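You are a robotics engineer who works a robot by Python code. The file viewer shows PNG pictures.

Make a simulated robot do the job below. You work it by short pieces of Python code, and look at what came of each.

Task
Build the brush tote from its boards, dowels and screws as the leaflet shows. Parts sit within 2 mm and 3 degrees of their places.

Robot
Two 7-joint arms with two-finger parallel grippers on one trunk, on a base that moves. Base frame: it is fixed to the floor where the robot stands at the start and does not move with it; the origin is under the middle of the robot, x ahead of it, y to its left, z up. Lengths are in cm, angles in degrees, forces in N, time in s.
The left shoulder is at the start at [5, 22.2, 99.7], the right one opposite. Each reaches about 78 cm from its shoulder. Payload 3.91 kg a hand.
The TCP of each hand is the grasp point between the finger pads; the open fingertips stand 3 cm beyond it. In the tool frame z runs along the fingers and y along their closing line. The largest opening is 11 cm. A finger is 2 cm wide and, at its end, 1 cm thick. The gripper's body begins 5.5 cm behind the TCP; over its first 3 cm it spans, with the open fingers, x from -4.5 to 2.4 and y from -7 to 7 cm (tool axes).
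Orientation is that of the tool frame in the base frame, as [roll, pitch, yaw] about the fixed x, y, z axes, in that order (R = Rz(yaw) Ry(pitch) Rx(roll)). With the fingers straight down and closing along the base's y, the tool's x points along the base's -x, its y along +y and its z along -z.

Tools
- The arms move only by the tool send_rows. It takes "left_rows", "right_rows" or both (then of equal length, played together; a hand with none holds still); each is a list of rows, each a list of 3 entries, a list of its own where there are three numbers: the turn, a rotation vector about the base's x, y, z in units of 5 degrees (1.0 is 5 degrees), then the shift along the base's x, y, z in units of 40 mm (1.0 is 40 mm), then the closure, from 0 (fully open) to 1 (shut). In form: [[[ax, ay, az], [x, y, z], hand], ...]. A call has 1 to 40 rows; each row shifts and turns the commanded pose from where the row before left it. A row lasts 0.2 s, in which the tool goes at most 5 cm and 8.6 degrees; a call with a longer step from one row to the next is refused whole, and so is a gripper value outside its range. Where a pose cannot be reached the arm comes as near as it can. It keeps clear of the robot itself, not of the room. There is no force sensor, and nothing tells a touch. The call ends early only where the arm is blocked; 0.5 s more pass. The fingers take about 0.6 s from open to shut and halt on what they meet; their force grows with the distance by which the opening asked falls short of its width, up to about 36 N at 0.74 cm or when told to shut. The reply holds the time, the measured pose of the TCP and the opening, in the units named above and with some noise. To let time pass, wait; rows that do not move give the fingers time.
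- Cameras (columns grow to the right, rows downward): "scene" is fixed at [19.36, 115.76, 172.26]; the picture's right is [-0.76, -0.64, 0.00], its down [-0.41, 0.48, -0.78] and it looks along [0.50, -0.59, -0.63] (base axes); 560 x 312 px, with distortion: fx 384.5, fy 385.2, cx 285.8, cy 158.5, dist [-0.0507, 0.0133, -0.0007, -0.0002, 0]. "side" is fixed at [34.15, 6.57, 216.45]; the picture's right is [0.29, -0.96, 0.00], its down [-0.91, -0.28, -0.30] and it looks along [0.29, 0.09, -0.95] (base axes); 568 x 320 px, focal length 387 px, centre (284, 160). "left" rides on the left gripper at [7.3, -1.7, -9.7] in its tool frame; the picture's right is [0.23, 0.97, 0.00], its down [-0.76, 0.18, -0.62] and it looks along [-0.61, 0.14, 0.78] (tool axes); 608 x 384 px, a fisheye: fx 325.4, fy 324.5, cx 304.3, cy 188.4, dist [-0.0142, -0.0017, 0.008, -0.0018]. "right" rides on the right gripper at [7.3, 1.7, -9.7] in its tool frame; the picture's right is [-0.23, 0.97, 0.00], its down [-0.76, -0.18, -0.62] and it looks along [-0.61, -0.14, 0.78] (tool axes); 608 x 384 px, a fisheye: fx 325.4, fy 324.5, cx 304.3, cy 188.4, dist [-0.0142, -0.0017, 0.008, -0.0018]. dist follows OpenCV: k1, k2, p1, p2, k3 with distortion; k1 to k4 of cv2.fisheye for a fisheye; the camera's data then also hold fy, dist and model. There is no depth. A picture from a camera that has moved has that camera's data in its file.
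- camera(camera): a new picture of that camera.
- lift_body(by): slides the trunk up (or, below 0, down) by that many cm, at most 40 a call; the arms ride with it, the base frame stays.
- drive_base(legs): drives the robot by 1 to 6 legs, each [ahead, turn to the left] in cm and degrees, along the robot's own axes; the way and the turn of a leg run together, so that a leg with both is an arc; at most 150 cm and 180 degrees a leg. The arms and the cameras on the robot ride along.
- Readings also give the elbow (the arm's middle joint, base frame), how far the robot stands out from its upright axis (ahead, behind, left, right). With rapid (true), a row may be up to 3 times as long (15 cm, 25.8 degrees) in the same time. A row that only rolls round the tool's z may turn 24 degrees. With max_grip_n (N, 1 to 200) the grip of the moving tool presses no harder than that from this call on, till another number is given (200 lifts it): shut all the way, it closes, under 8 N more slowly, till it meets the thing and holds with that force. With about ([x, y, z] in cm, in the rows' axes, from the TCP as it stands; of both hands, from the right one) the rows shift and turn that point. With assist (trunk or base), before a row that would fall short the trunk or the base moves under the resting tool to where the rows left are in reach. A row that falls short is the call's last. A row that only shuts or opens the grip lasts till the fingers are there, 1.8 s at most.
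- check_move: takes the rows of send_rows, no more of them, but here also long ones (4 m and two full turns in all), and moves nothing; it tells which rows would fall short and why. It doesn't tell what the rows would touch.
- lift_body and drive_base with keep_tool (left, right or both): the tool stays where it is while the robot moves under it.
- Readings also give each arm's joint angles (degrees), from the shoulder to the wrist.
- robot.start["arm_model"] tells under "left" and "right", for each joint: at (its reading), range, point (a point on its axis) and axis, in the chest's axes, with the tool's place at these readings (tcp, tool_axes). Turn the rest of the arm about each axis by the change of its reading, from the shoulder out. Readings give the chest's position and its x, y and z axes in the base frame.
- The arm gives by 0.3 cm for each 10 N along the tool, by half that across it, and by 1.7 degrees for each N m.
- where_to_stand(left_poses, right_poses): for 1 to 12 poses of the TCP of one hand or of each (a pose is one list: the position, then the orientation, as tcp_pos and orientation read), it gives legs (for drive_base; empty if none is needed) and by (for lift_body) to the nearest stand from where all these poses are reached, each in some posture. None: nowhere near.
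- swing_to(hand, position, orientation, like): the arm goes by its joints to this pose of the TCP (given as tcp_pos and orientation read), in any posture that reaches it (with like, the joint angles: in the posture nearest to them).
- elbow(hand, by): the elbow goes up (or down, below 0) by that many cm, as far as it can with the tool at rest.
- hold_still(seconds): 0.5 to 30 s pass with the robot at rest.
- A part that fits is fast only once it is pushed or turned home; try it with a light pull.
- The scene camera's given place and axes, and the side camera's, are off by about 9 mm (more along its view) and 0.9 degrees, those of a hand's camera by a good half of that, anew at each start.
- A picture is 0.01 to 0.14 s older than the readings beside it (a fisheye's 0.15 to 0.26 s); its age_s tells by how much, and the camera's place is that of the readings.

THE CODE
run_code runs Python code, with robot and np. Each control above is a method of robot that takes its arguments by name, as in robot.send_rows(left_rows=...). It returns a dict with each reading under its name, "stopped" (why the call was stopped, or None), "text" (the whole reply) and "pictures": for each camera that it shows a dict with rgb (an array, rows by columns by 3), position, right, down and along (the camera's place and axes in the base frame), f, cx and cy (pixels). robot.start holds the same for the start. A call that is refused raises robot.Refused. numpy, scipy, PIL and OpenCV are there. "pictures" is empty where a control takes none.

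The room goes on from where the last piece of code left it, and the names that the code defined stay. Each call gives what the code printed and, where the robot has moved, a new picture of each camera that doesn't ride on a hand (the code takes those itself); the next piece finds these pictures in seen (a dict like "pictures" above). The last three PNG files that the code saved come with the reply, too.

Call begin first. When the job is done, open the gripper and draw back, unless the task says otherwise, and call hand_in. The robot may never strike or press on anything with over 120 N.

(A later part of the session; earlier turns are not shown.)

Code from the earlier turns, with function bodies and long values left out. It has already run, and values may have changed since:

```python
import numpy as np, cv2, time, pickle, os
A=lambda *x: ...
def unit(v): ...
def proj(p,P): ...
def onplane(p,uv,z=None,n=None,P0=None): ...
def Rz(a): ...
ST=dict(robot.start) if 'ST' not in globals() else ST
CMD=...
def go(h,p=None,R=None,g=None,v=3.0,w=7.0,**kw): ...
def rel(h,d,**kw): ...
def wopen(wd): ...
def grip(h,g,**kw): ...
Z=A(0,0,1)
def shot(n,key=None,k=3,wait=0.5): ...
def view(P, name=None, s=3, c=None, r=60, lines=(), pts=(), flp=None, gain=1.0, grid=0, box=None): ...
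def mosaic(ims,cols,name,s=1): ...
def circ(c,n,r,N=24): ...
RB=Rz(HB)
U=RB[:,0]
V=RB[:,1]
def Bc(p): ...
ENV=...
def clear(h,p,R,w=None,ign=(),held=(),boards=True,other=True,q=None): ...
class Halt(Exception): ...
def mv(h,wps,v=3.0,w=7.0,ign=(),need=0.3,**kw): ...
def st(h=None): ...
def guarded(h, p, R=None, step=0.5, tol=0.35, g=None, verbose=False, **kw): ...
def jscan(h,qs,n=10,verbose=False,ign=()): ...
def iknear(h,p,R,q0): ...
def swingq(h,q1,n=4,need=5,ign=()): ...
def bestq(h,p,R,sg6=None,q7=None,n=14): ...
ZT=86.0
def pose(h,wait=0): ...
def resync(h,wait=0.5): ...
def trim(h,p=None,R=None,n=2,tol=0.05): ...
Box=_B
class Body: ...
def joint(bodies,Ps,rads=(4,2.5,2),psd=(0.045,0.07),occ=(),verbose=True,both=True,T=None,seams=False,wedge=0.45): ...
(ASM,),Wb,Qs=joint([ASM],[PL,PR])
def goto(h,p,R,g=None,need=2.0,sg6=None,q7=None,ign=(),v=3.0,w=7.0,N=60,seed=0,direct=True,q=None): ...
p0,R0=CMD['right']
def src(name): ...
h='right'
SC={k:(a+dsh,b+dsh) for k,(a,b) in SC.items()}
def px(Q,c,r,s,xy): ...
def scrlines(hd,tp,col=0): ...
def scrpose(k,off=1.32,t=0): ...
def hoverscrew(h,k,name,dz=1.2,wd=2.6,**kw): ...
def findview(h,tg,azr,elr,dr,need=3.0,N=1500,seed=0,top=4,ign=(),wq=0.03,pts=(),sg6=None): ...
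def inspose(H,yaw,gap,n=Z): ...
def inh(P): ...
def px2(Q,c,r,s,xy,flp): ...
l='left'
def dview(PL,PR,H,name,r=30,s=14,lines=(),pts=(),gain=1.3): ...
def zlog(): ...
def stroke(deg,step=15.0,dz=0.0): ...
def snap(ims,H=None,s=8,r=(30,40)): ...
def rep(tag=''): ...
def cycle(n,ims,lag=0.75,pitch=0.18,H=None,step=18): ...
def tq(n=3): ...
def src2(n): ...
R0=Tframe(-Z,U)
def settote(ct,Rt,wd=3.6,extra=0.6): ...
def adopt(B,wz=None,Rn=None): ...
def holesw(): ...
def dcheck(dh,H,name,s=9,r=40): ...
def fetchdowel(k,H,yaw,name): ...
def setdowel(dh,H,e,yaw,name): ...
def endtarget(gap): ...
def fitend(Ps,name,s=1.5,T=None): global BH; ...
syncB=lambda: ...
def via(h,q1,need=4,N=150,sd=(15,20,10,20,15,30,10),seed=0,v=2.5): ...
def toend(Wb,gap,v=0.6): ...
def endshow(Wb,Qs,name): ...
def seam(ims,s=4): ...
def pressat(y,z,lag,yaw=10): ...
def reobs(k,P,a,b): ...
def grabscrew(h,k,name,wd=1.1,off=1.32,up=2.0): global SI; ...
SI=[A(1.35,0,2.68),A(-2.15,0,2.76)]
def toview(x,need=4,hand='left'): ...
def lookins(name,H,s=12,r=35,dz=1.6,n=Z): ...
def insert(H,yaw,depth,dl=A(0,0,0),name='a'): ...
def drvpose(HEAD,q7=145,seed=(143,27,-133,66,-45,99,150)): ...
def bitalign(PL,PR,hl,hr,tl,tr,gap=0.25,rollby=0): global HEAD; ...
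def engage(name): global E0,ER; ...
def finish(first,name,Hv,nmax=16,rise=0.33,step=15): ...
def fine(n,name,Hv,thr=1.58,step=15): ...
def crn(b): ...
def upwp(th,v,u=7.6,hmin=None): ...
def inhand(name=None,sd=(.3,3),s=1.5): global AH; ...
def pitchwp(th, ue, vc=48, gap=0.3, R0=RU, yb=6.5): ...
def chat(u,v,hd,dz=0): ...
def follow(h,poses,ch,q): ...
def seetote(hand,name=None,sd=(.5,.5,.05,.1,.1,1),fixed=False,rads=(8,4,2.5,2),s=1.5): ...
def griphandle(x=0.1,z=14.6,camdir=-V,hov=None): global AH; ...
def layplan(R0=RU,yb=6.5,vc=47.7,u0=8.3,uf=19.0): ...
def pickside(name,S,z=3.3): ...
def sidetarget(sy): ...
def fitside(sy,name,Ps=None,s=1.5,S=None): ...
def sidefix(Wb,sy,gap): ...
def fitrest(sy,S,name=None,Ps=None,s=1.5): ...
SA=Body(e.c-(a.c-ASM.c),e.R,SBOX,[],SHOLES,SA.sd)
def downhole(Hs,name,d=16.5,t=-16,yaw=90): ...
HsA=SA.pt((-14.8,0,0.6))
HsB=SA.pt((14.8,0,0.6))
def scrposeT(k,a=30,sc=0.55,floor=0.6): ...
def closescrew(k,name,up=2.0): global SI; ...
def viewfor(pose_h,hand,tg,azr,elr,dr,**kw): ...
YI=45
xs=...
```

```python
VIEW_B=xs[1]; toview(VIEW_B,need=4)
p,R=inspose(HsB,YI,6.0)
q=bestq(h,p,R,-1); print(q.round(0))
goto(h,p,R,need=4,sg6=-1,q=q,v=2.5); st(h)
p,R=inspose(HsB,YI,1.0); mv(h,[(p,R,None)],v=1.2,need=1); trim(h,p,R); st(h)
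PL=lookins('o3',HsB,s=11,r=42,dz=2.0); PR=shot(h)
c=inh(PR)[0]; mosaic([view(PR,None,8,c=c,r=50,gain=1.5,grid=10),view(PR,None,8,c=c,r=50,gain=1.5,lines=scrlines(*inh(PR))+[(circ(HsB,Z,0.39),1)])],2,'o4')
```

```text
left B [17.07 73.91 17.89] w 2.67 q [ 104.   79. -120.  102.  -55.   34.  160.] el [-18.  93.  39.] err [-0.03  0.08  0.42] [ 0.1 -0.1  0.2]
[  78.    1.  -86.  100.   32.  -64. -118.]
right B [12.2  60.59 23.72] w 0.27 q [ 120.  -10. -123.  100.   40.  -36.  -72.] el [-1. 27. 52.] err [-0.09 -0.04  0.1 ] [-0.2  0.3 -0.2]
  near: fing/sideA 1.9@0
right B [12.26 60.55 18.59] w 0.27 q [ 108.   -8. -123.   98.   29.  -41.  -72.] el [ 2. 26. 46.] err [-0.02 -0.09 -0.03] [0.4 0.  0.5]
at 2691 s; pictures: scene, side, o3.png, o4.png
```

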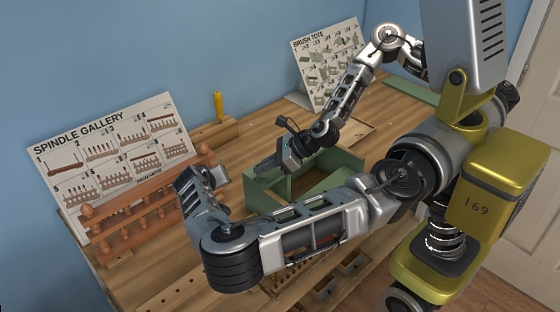

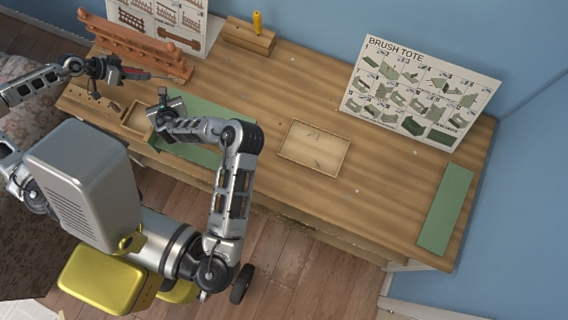

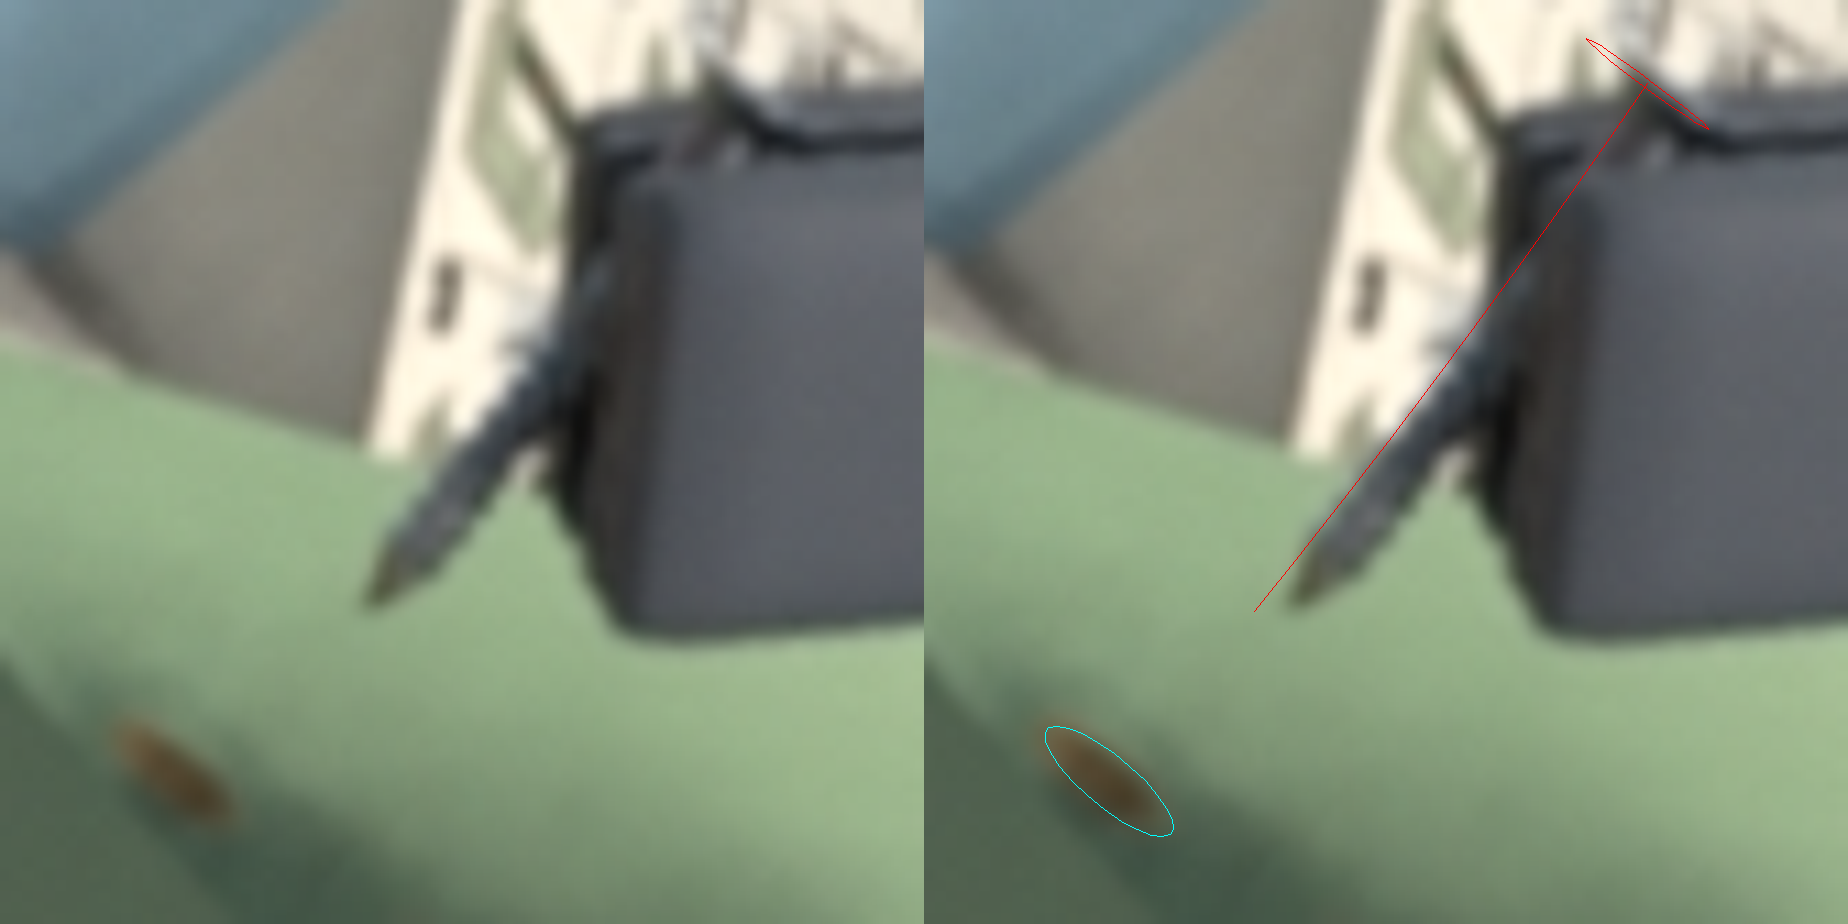

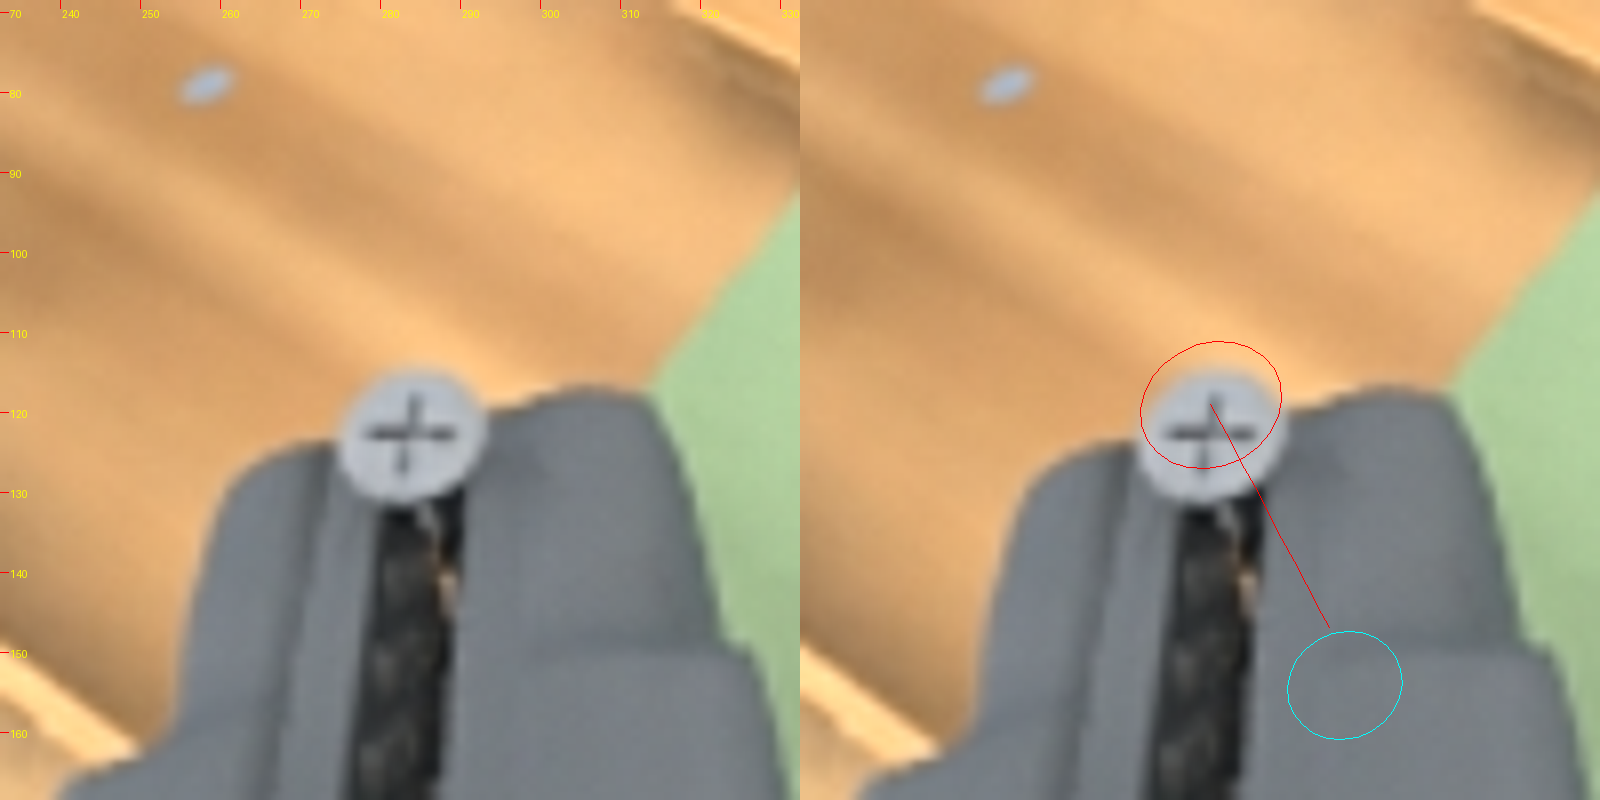

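```python
print(src2('px')); print(src2('px2'))
def inspx(PL,xy):
    c,r,s,f=lookins.c; u=proj(PL,c)[0]; x0,y0=int(u[0]-r),int(u[1]-r); xy=A(xy)
    if f: xy=2*r*s-xy
    return xy/s-0.5+A(x0,y0)
def insfit(PL,PR,S,sx,head_xy,tip_xy,name=None):
    global SI
    hl,tl=inspx(PL,head_xy),inspx(PL,tip_xy)
    fixed=Body(ASM.c,ASM.R,ASM.boxes+[b.inv(ASM.c,ASM.R) for b in S.wb()],[],[(ASM.loc(S.pt(c)),ASM.R.T@S.R@n,r) for c,n,r in S.holes],[1e-4]*6)
    L_,Wb,Qs=joint([fixed],[PL,PR],psd=(0.12,0.2),occ=[])
    p,R=Qs[1]['tool']; Hs=S.pt((sx*14.8,0,0.6))
    X=[onplane(Qs[0],uv,n=R[:,1],P0=p)[0] for uv in(hl,tl)]
    print('head px in right',proj(Qs[1],X[0])[0].round(1),'len %.2f'%np.linalg.norm(X[0]-X[1]),'axis',(unit(X[0]-X[1])@RB).round(3),'tip-hole',((X[1]-Hs)@RB).round(2))
    if name: mosaic([view(Q,None,1.5,lines=Wb[0].lines(Q,1),gain=1.2,pts=X) for Q in Qs],2,name)
    return X,Hs,Qs
X,Hs,Qs=insfit(PL,PR,SA,1,(752,90),(364,607),'o5')
```

```text
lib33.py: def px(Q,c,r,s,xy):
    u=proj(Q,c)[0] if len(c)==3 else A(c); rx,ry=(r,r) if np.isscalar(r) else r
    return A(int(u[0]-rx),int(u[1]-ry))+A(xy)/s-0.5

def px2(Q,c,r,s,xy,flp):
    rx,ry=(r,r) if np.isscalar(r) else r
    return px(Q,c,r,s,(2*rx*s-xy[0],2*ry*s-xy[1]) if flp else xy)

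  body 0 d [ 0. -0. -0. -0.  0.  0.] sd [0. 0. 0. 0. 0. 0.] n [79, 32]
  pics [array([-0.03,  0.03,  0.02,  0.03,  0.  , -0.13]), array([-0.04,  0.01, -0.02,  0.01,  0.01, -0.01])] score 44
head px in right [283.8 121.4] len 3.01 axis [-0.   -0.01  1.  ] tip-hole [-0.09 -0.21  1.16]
at 2691 s; pictures: o5.png
```

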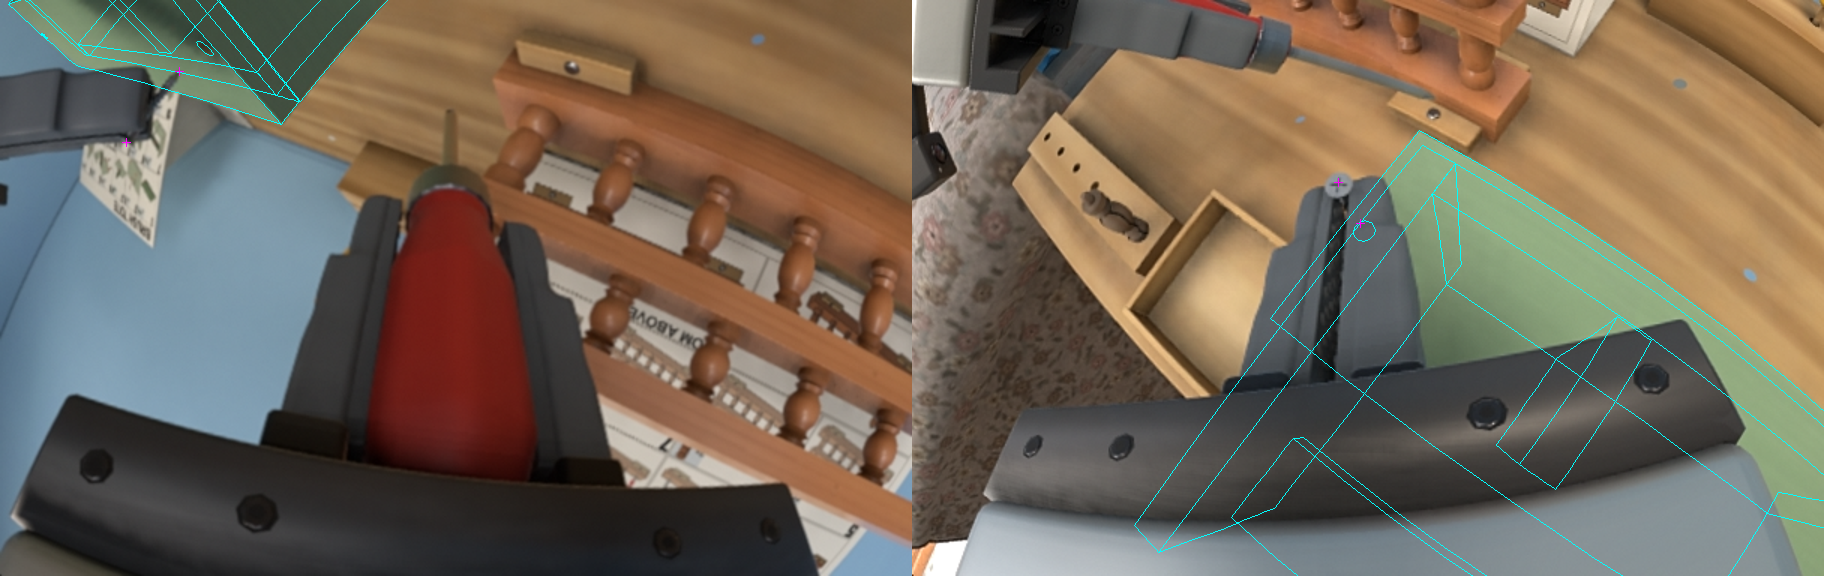

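```python
T=Qs[1]['tool']; SI=[T[1].T@(x-T[0]) for x in X]; print(SI)
rel(h,Hs+Z*0.2-X[1],v=0.4); st(h)
PL=lookins('o6',HsB,s=11,r=42,dz=1.5); PR=shot(h)
```

```text
[array([1.25, 0.  , 2.27]), array([-1.21, -0.  ,  4.01])]
right B [12.24 60.62 17.53] w 0.27 q [ 106.   -9. -123.   97.   28.  -41.  -72.] el [ 2. 26. 45.] err [-0.14 -0.21 -0.13] [0.2 0.1 0.2]
at 2693 s; pictures: scene, side, o6.png
```

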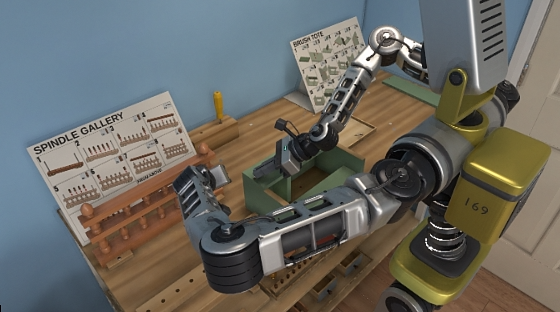

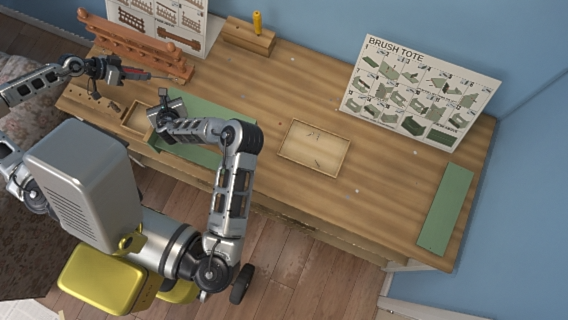

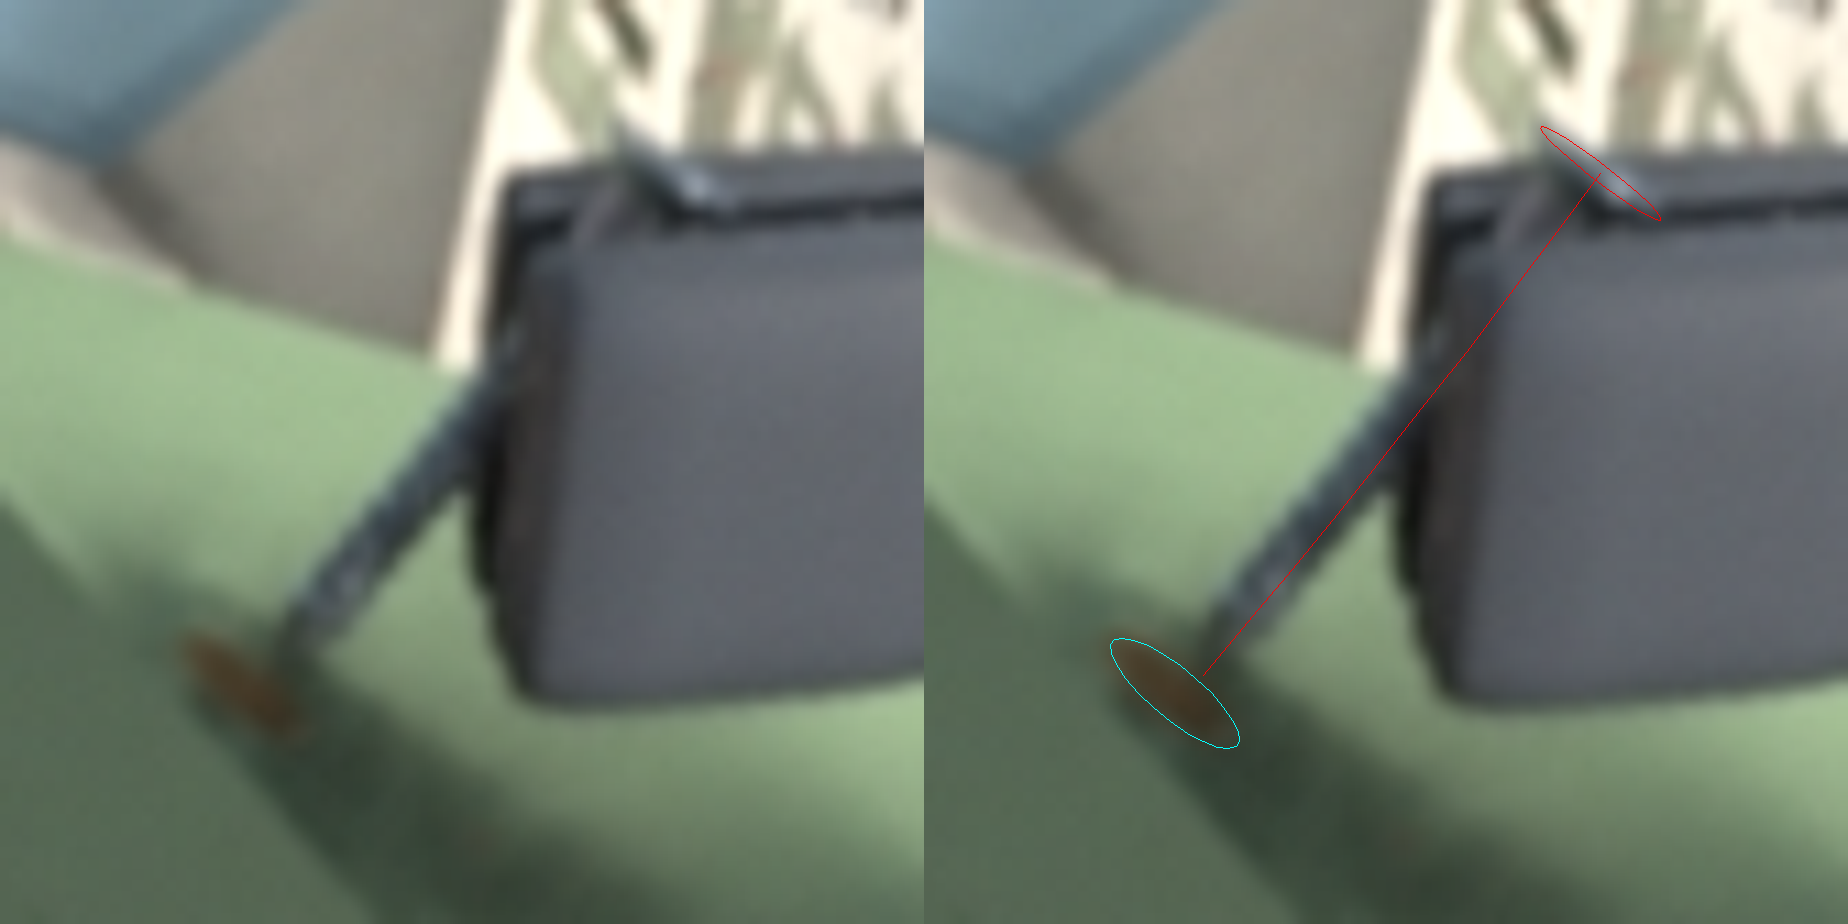

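```python
X,Hs,Qs=insfit(PL,PR,SA,1,(675,172),(268,676)); st(h)
```

```text
body 0 d [ 0. -0. -0. -0. -0.  0.] sd [0. 0. 0. 0. 0. 0.] n [64, 32]
  pics [array([-0.03,  0.01,  0.02,  0.03,  0.03, -0.07]), array([ 0.02,  0.04,  0.03, -0.  , -0.01,  0.03])] score 40
head px in right [284.1 122.8] len 3.04 axis [-0.01 -0.02  1.  ] tip-hole [-0.04 -0.02  0.12]
right B [12.23 60.64 17.55] w 0.27 q [ 106.   -9. -123.   97.   28.  -41.  -72.] el [ 2. 26. 45.] err [-0.15 -0.19 -0.11] [0.3 0.1 0.4]
at 2693 s; pictures: none, as the robot has not moved
```

```python
ok=guarded(h,CMD[h][0]+U*0.04+V*0.02-Z*0.72,step=0.18,tol=0.16,verbose=True); st(h)
PL=lookins('o7',HsB,s=11,r=42,dz=1.2)
```

```text
lag [0.07, 0.14, 0.02, 0.13, 0.01]
right B [12.48 60.69 16.85] w 0.27 q [ 105.   -9. -124.   96.   27.  -41.  -72.] el [ 3. 26. 44.] err [ 0.06 -0.17 -0.09] [0.3 0.1 0.4]
at 2696 s; pictures: scene, side, o7.png
```

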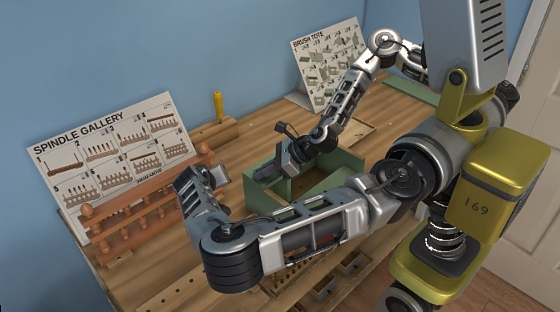

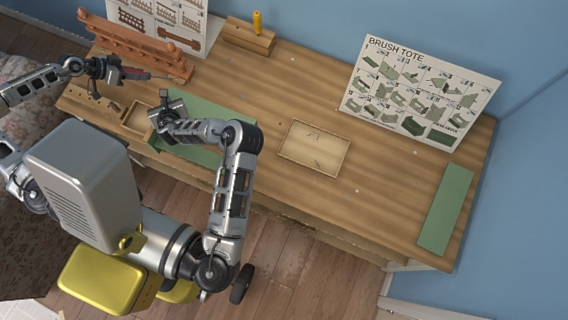

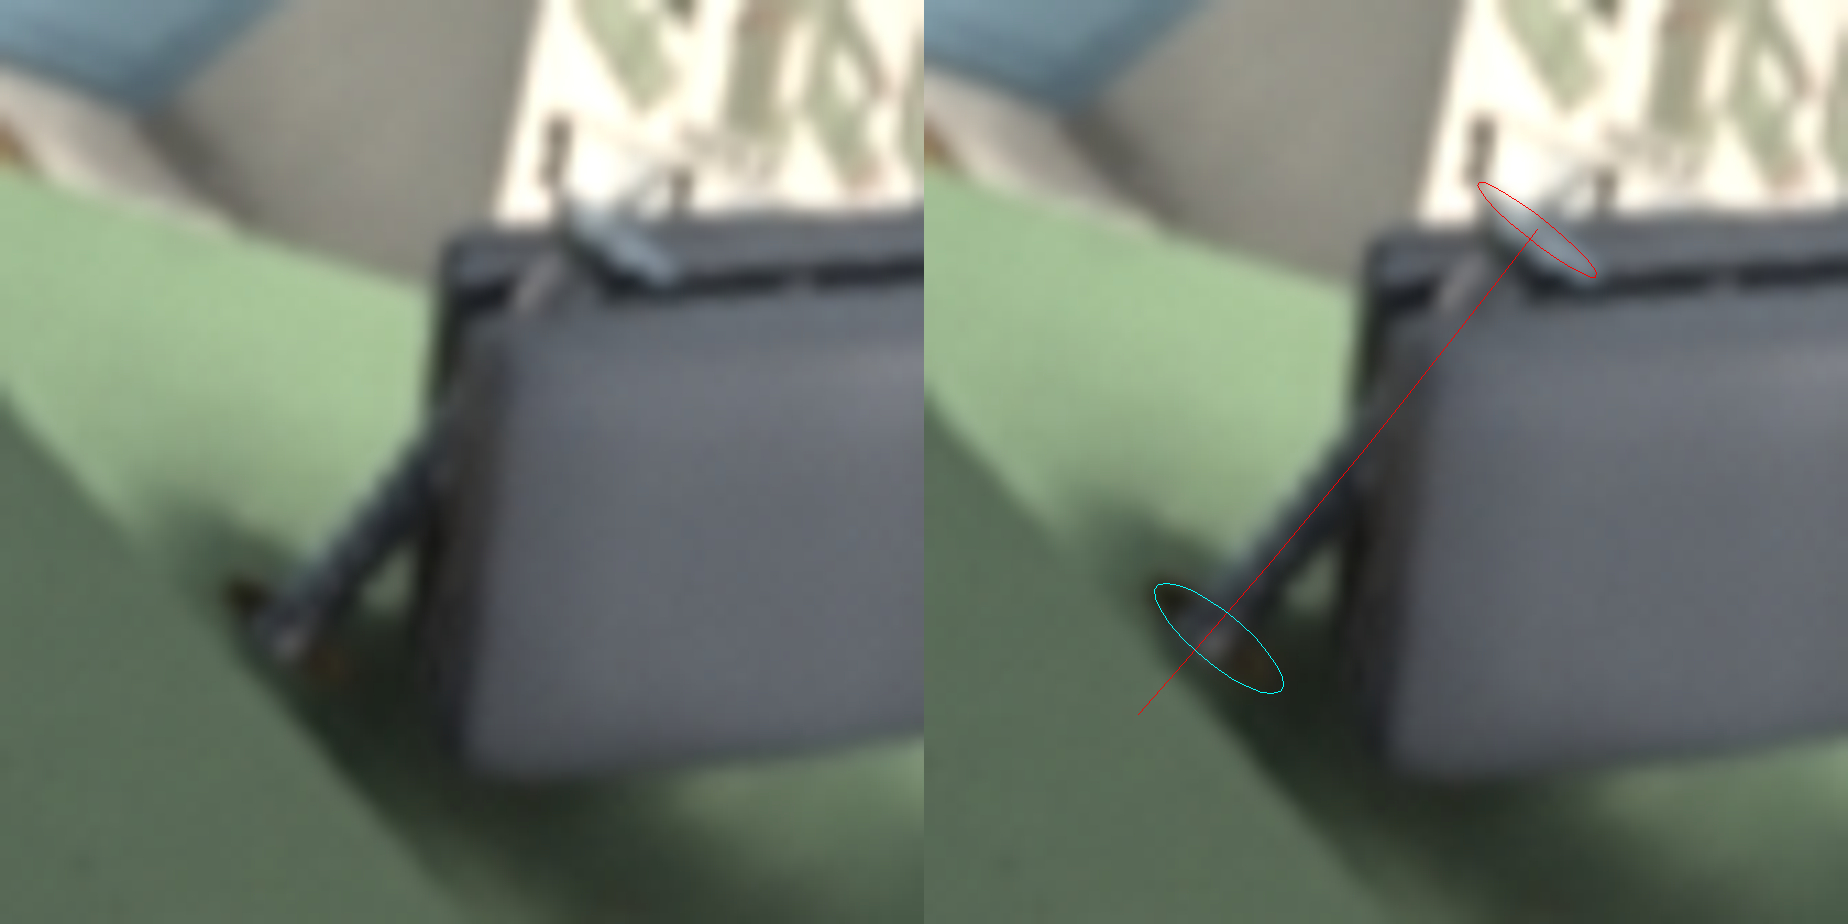

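```python
grip(h,wopen(1.1),max_grip_n=200); grip(h,wopen(2.2)); 
p,R=CMD[h]; go(h,p-R[:,2]*3+Z*0.5,R,v=0.7)
PL=shot('left'); PR=shot(h)
def scrstate(Hs,name,PL,PR,hh=1.55,s=12,r=35):
    ln=[(circ(Hs+Z*hh,Z,0.38),0),(circ(Hs,Z,0.39),1)]
    mosaic([view(Q,None,s,c=Hs+Z*0.8,r=r,flp=False,gain=1.4,lines=ln,grid=10) for Q in(PL,PR)],2,name)
scrstate(HsB,'o8',PL,PR)
```

```text
at 2700 s; pictures: scene, side, o8.png
```

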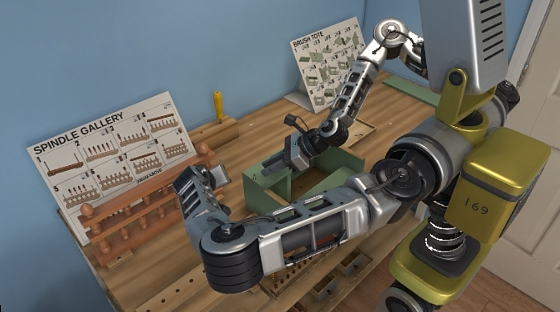

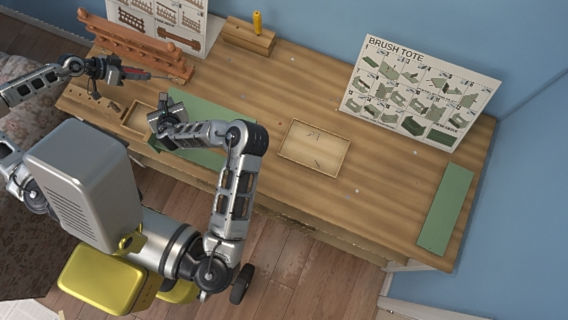

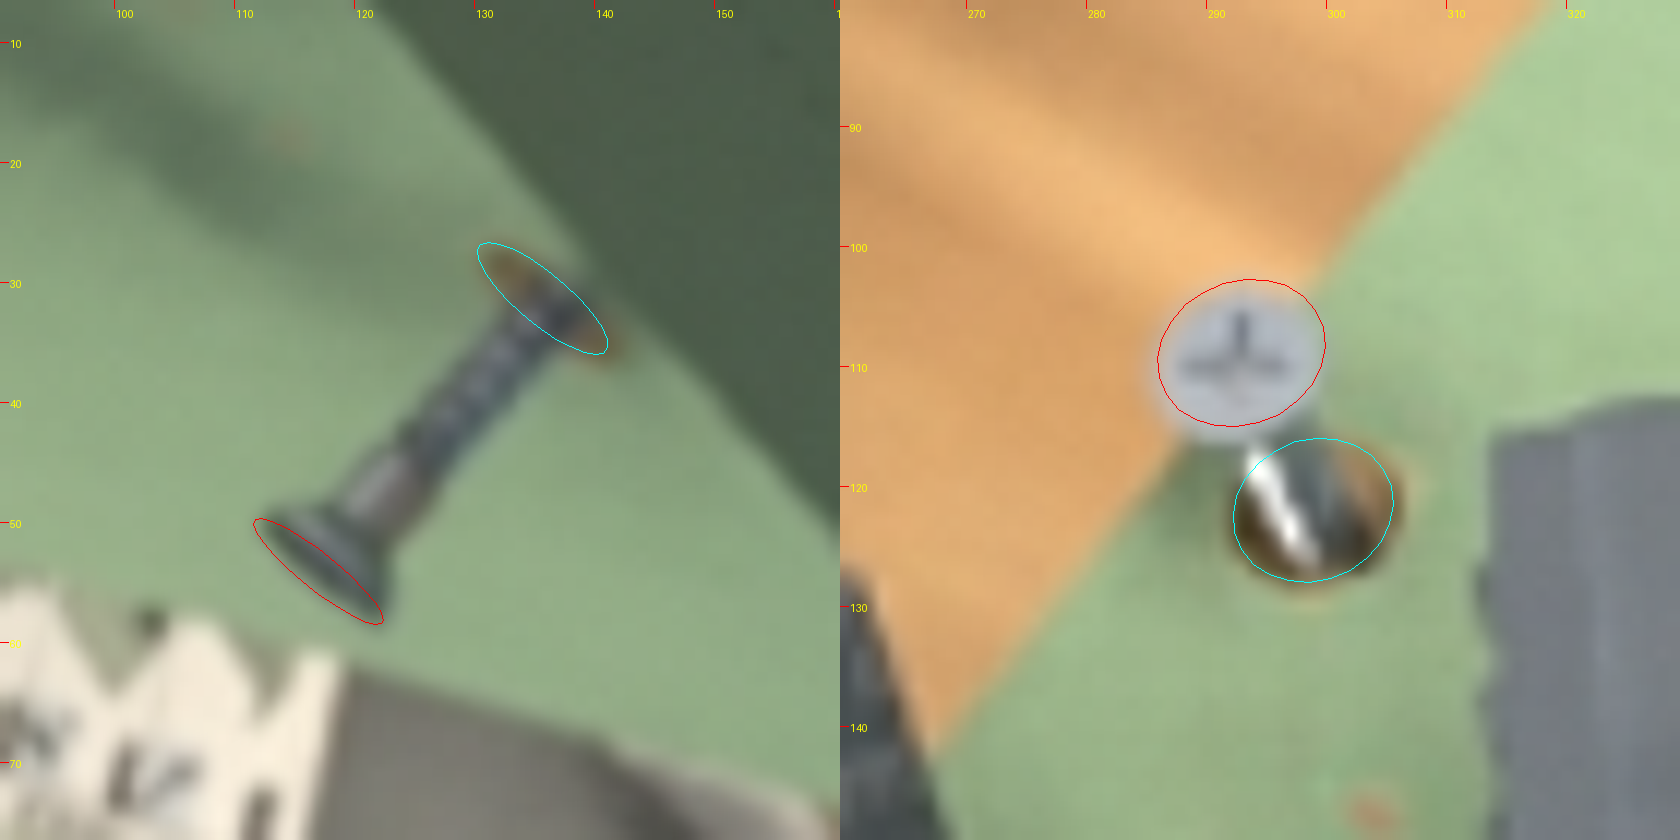

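```python
ENV['scrB']=Box(HsB+Z*0.8,np.eye(3),(0.8,0.8,1.6))
p,R=CMD[h]; mv(h,[(p+Z*5-V*2-U*2,R,None)],v=2)
del SC['s2']
p,R=scrpose('s5'); print(Bc(p),(RB.T@R).round(2))
for sg in (1,-1):
    try: print(sg,bestq(h,p+Z*3,R,sg).round(0))
    except Halt: print(sg,'none')
keepSI=SI; SI=[A(1.35,0,2.68),A(-1.7,0,2.85)]
for yaw in (65,80,90):
    pp,RR=inspose(HsA,yaw,0.5)
    for sg in (1,-1):
        try: q=bestq(h,pp,RR,sg); print(yaw,sg,q.round(0),'cl %.1f'%min(clear(h,pp,RR,0.3,(),(),other=False,q=q).values()))
        except Halt: print(yaw,sg,'none')
st(h)
```

```text
[26.07 15.52  3.4 ] [[ 0.67 -0.74  0.  ]
 [-0.74 -0.67  0.  ]
 [ 0.    0.   -1.  ]]
1 [  91.   27. -124.   55.  -68.   64.   70.]
-1 [  90.   28. -121.   55.  109.  -65. -110.]
65 1 [  60.   62.  -95.  107.   32.   25. -149.] cl 1.2
65 -1 [  85.   58. -126.  107. -122.  -35.   12.] cl 1.2
80 1 [  85.   53. -124.   94.   31.   47. -141.] cl 1.2
80 -1 [  87.   52. -127.   94. -147.  -48.   37.] cl 1.2
90 1 [  87.   47. -127.   84.   25.   59. -134.] cl 1.2
90 -1 [ 36.  45. -47.  84. 143. -63.  87.] cl 1.2
right B [ 8.55 56.95 24.04] w 2.19 q [ 118.   -1. -118.  114.   35.  -46.  -72.] el [ 1. 22. 51.] err [-0.13 -0.17 -0.12] [0.3 0.1 0.1]
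at 2701 s; pictures: scene, side
```

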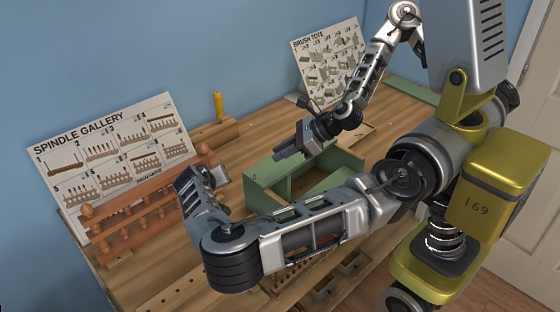

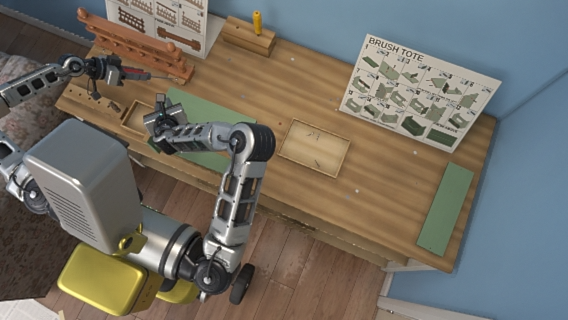

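```python
for k in ('s4','s5','s6'):
    hd,tp=SC[k]; hd=hd.copy(); tp=tp.copy(); hd[2]=ZT+0.98; tp[2]=ZT+0.72; SC[k]=(hd,tp)
p,R=scrpose('s5')
goto(h,p+Z*9,R,wopen(2.2),need=3.5,sg6=-1); st(h)
P=hoverscrew(h,'s5','o9',dz=1.4,wd=2.2); st(h)
```

```text
right B [26.03 15.36 12.52] w 2.19 q [  99.   30. -125.   60.  113.  -69. -109.] el [ 0.  6. 41.] err [-0.04 -0.16  0.12] [ 0.1  0.1 -0.4]
  near: fing/table 1.9@1
right B [26.06 15.52  4.78] w 2.19 q [  88.   27. -123.   53.  110.  -63. -111.] el [ 1.  8. 36.] err [-0.01 -0.01 -0.02] [-0.  -0.1  0.4]
at 2708 s; pictures: scene, side, o9.png
```

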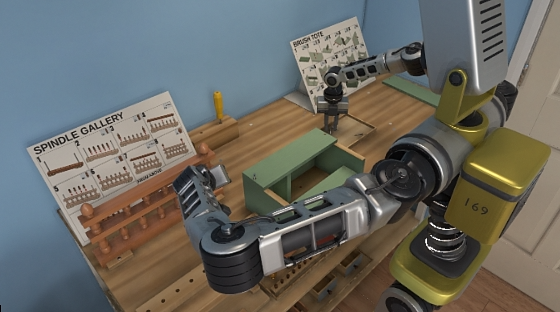

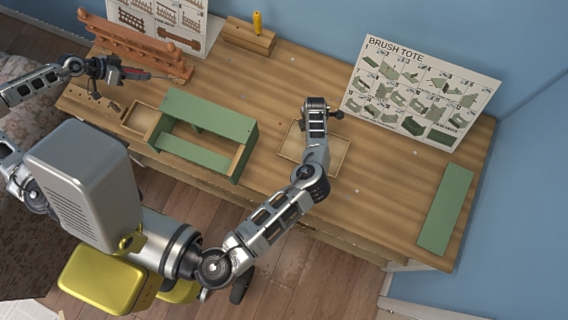

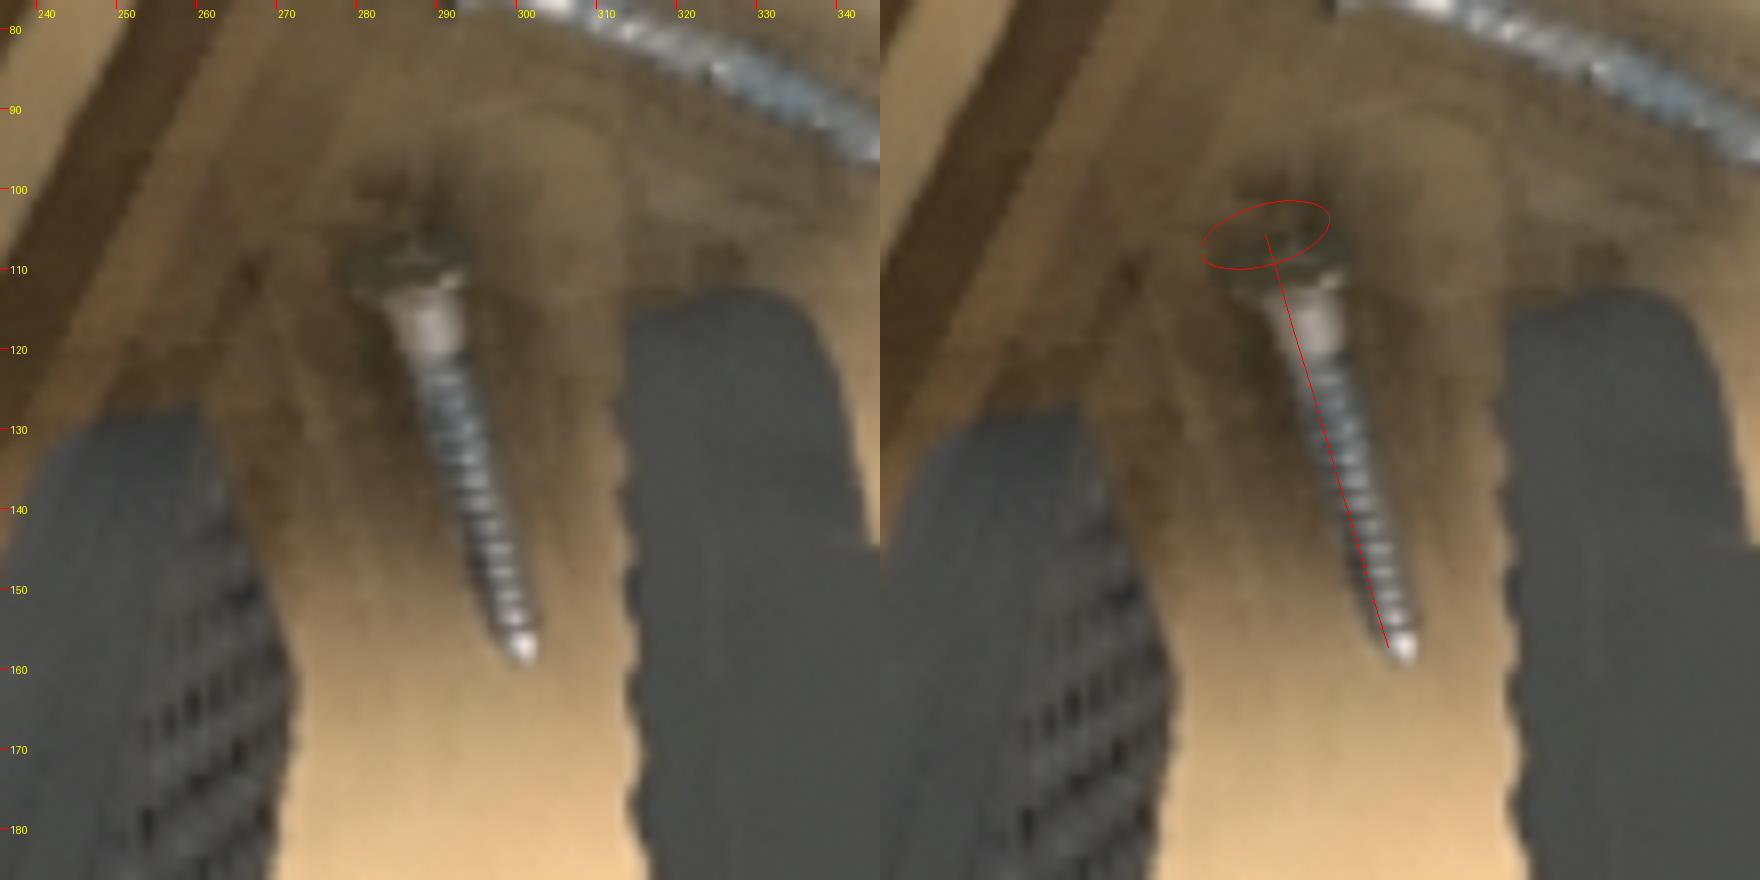

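```python
reobs('s5',P,(408,264),(528,672))
P=grabscrew(h,'s5','p1',off=1.29)
```

```text
s5 moved [-0.2  0.1  0. ] [-0.2  0.1  0. ] len 3.08
  contact: step 4/6 lag [0.03, 0.01, 0.06, 0.14]
touch at [25.81 15.59  3.67] want [25.89 15.61  3.6 ]
w 0.31 [25.83 15.62  3.72]
w 0.31 [array([1.34, 0.  , 2.74]), array([-1.73,  0.  ,  3.  ])]
at 2717 s; pictures: scene, side, p1.png
```

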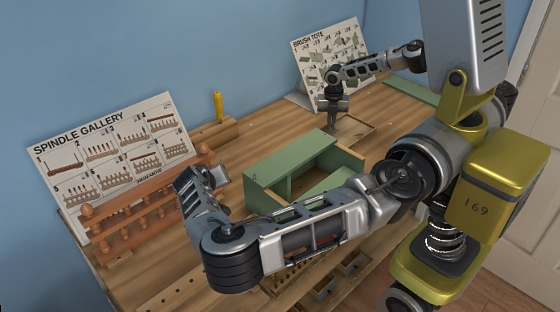

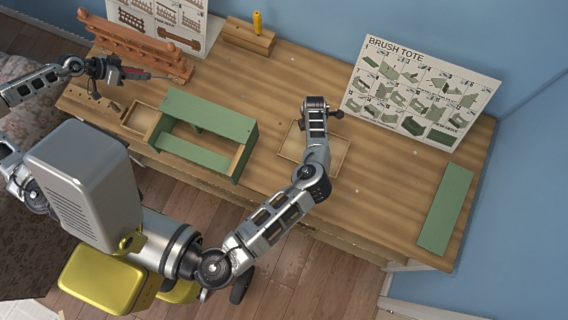

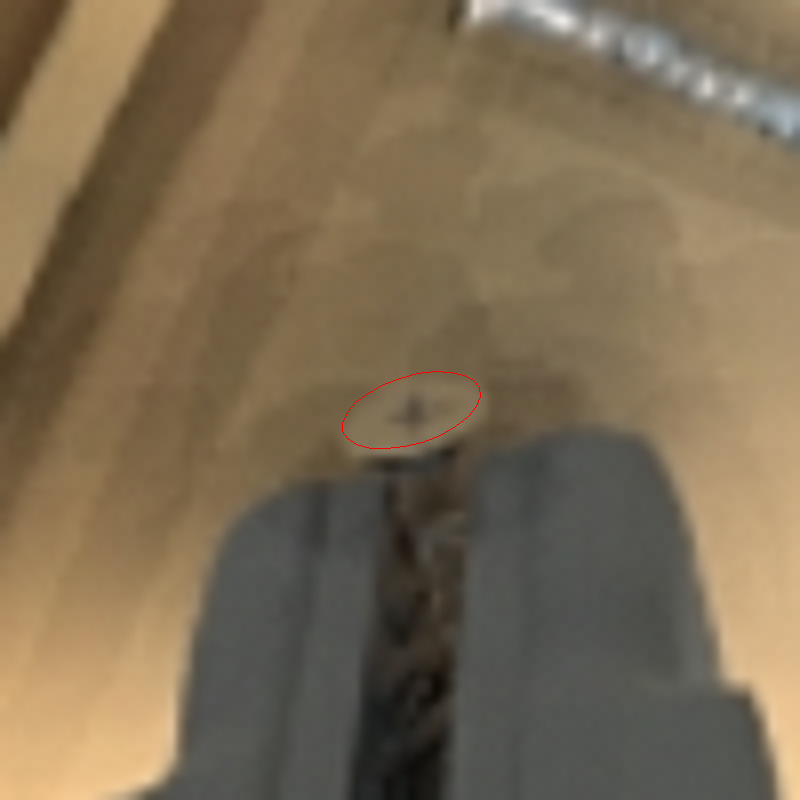

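```python
del SC['s5']
mv(h,[(CMD[h][0]+Z*14-U*6,None,None)],v=2,ign=('tray',)); st(h)
YI=80
xs=viewfor(inspose(HsA,YI,0.5),'left',HsA+Z*0.6,(-50,10),(8,30),(10,22),need=3.0,N=5000,pts=[HsA+Z*0.05,HsA+Z*3.7],sg6=1,top=6)
```

```text
right B [19.88 15.66 19.68] w 0.31 q [ 110.   42. -120.   84.  107.  -76.  -96.] el [-4.  1. 45.] err [-0.01  0.05  0.04] [-0.2  0.1 -0.2]
  cost 24.4 [ 4.  36.6 23.4] z [-0.09 -0.85 -0.51] q [  99.   35. -109.  117.  -50.   20.  158.] az,el,d [-47.  21.  21.] cl 3.1
  cost 26.8 [ 6.1 35.8 23.5] z [ 0.02 -1.    0.02] q [ 62.  40. -87. 111.  -3.  18. 121.] az,el,d [-36.  16.  20.] cl 3.3
  cost 28.3 [11.8 39.7 25.3] z [ 0.41 -0.9   0.12] q [ 42.  41. -65. 116.  -2.   1. 138.] az,el,d [-41.  30.  20.] cl 4.1
  cost 28.4 [10.8 41.8 24.6] z [ 0.27 -0.96  0.03] q [ 56.  49. -77. 115.   0.  11. 120.] az,el,d [-50.  19.  21.] cl 3.6
  cost 35.9 [ 7.5 41.1 22. ] z [ 0.88 -0.25  0.41] q [-19.  -7. -34. 116.  27.  16.  83.] az,el,d [-20.  26.  21.] cl 3.2
  cost 36.5 [ 8.7 43.9 19.1] z [0.97 0.03 0.23] q [  5.  11. -61. 114.  93.  63.  63.] az,el,d [-32.  28.  21.] cl 3.2
at 2719 s; pictures: scene, side
```

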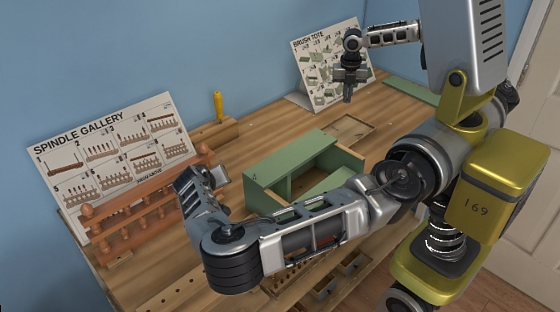

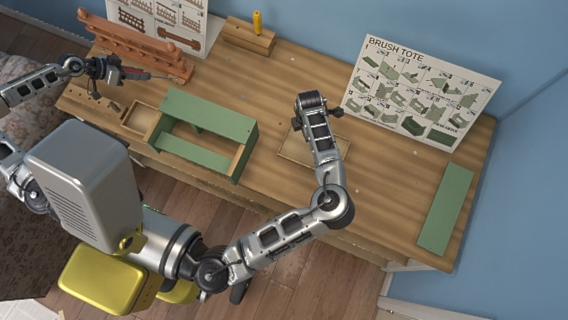

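```python
VIEW_A=xs[0]
p,R=inspose(HsA,YI,5.0); p=p-V*3
q1=iknear(h,p,R,[60,53,-90,100,0,40,-120]); print(q1.round(0),jscan(h,[q1]))
q2=iknear(h,p,R,[80,52,-110,94,-160,-48,50]); print(q2.round(0),jscan(h,[q2]))
```

```text
[  68.   64.  -90.   99.   -1.   44. -112.] (np.float64(6.1), ('fing', 'sideA'))
[  89.   62. -118.   99. -162.  -46.   54.] (np.float64(6.1), ('fing', 'sideA'))
at 2719 s; pictures: none, as the robot has not moved
```

```python
q1=iknear(h,p,R,[58,58,-80,100,-8,42,-110]); swingq(h,q1,n=4,need=5); resync(h); st(h)
p,R=inspose(HsA,YI,1.2); mv(h,[(p+Z*2,R,None),(p,R,None,1.0)],v=2,need=1); trim(h,p,R); st(h)
p0,R0=CMD[l]; mv(l,[(p0+Z*10-U*6,R0,None)],v=3,need=3)
toview(VIEW_A,need=2.8)
PL=lookins('p2',HsA,s=12,r=38,dz=2.0); PR=shot(h)
c=inh(PR)[0]; mosaic([view(PR,None,8,c=c,r=50,gain=1.5,grid=10),view(PR,None,8,c=c,r=50,gain=1.5,lines=scrlines(*inh(PR))+[(circ(HsA,Z,0.39),1)])],2,'p3')
```

```text
swung (np.float64(6.1), ('fing', 'sideA')) [  57.   63.  -77.   98.   -9.   45. -106.] asked [  60.   64.  -80.   99.   -7.   45. -106.]
right B [14.03 27.27 20.75] w 0.31 q [  57.   63.  -77.   98.   -9.   45. -106.] el [-13.  -6.  30.] err [ 0.02 -0.01 -0.09] [ 0.  -0.   0.1]
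  near: fing/sideA 1.9@1
right B [13.84 30.24 17.43] w 0.31 q [  53.   58.  -77.   97.  -10.   41. -109.] el [-12.  -4.  28.] err [-0.05  0.07  0.05] [ 0.  -0.3 -0.1]
Traceback (most recent call last):
  File "code389", line 3, in <module>
    p0,R0=CMD[l]; mv(l,[(p0+Z*10-U*6,R0,None)],v=3,need=3)
                  ~~^^^^^^^^^^^^^^^^^^^^^^^^^^^^^^^^^^^^^^
Halt: left hand would fall short: row 1 (row 1: joint 3, 7 at its end (1 is at the shoulder); short by 3.7 cm and 0.0 degrees; another posture of the arm reaches the last pose; with assist the robot looks for a place from which the rows are in reach)
at 2729 s; pictures: scene, side
```

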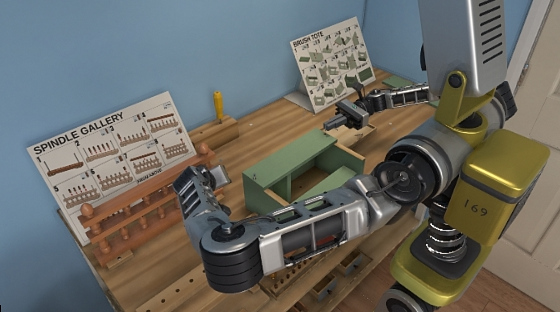

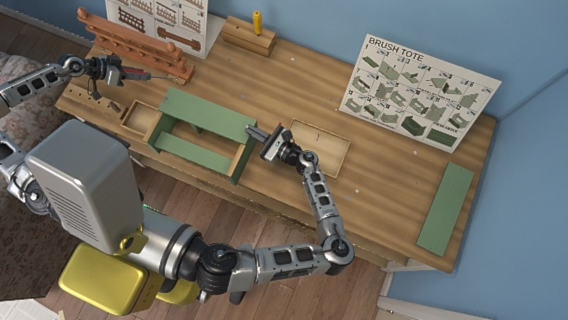

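```python
p0,R0=CMD[l]; mv(l,[(p0+Z*11+U*1,R0@Rz(-25),None)],v=3,need=3); st(l)
p,R=VIEW_A[1],VIEW_A[2]
goto(l,p+Z*3+V*5,R,need=5,sg6=1,v=2.5); mv(l,[(p,R,None)],v=1.5,need=2.5); st(l)
PL=lookins('p2',HsA,s=12,r=38,dz=2.0); PR=shot(h)
c=inh(PR)[0]; mosaic([view(PR,None,8,c=c,r=50,gain=1.5,grid=10),view(PR,None,8,c=c,r=50,gain=1.5,lines=scrlines(*inh(PR))+[(circ(HsA,Z,0.39),1)])],2,'p3')
```

```text
Traceback (most recent call last):
  File "code390", line 1, in <module>
    p0,R0=CMD[l]; mv(l,[(p0+Z*11+U*1,R0@Rz(-25),None)],v=3,need=3); st(l)
                  ~~^^^^^^^^^^^^^^^^^^^^^^^^^^^^^^^^^^^^^^^^^^^^^^
Halt: left hand would fall short: row 1 (row 1: joint 3, 7 at its end (1 is at the shoulder); short by 5.4 cm and 12.0 degrees; another posture of the arm reaches the last pose; with assist the robot looks for a place from which the rows are in reach)
at 2729 s; pictures: scene, side
```

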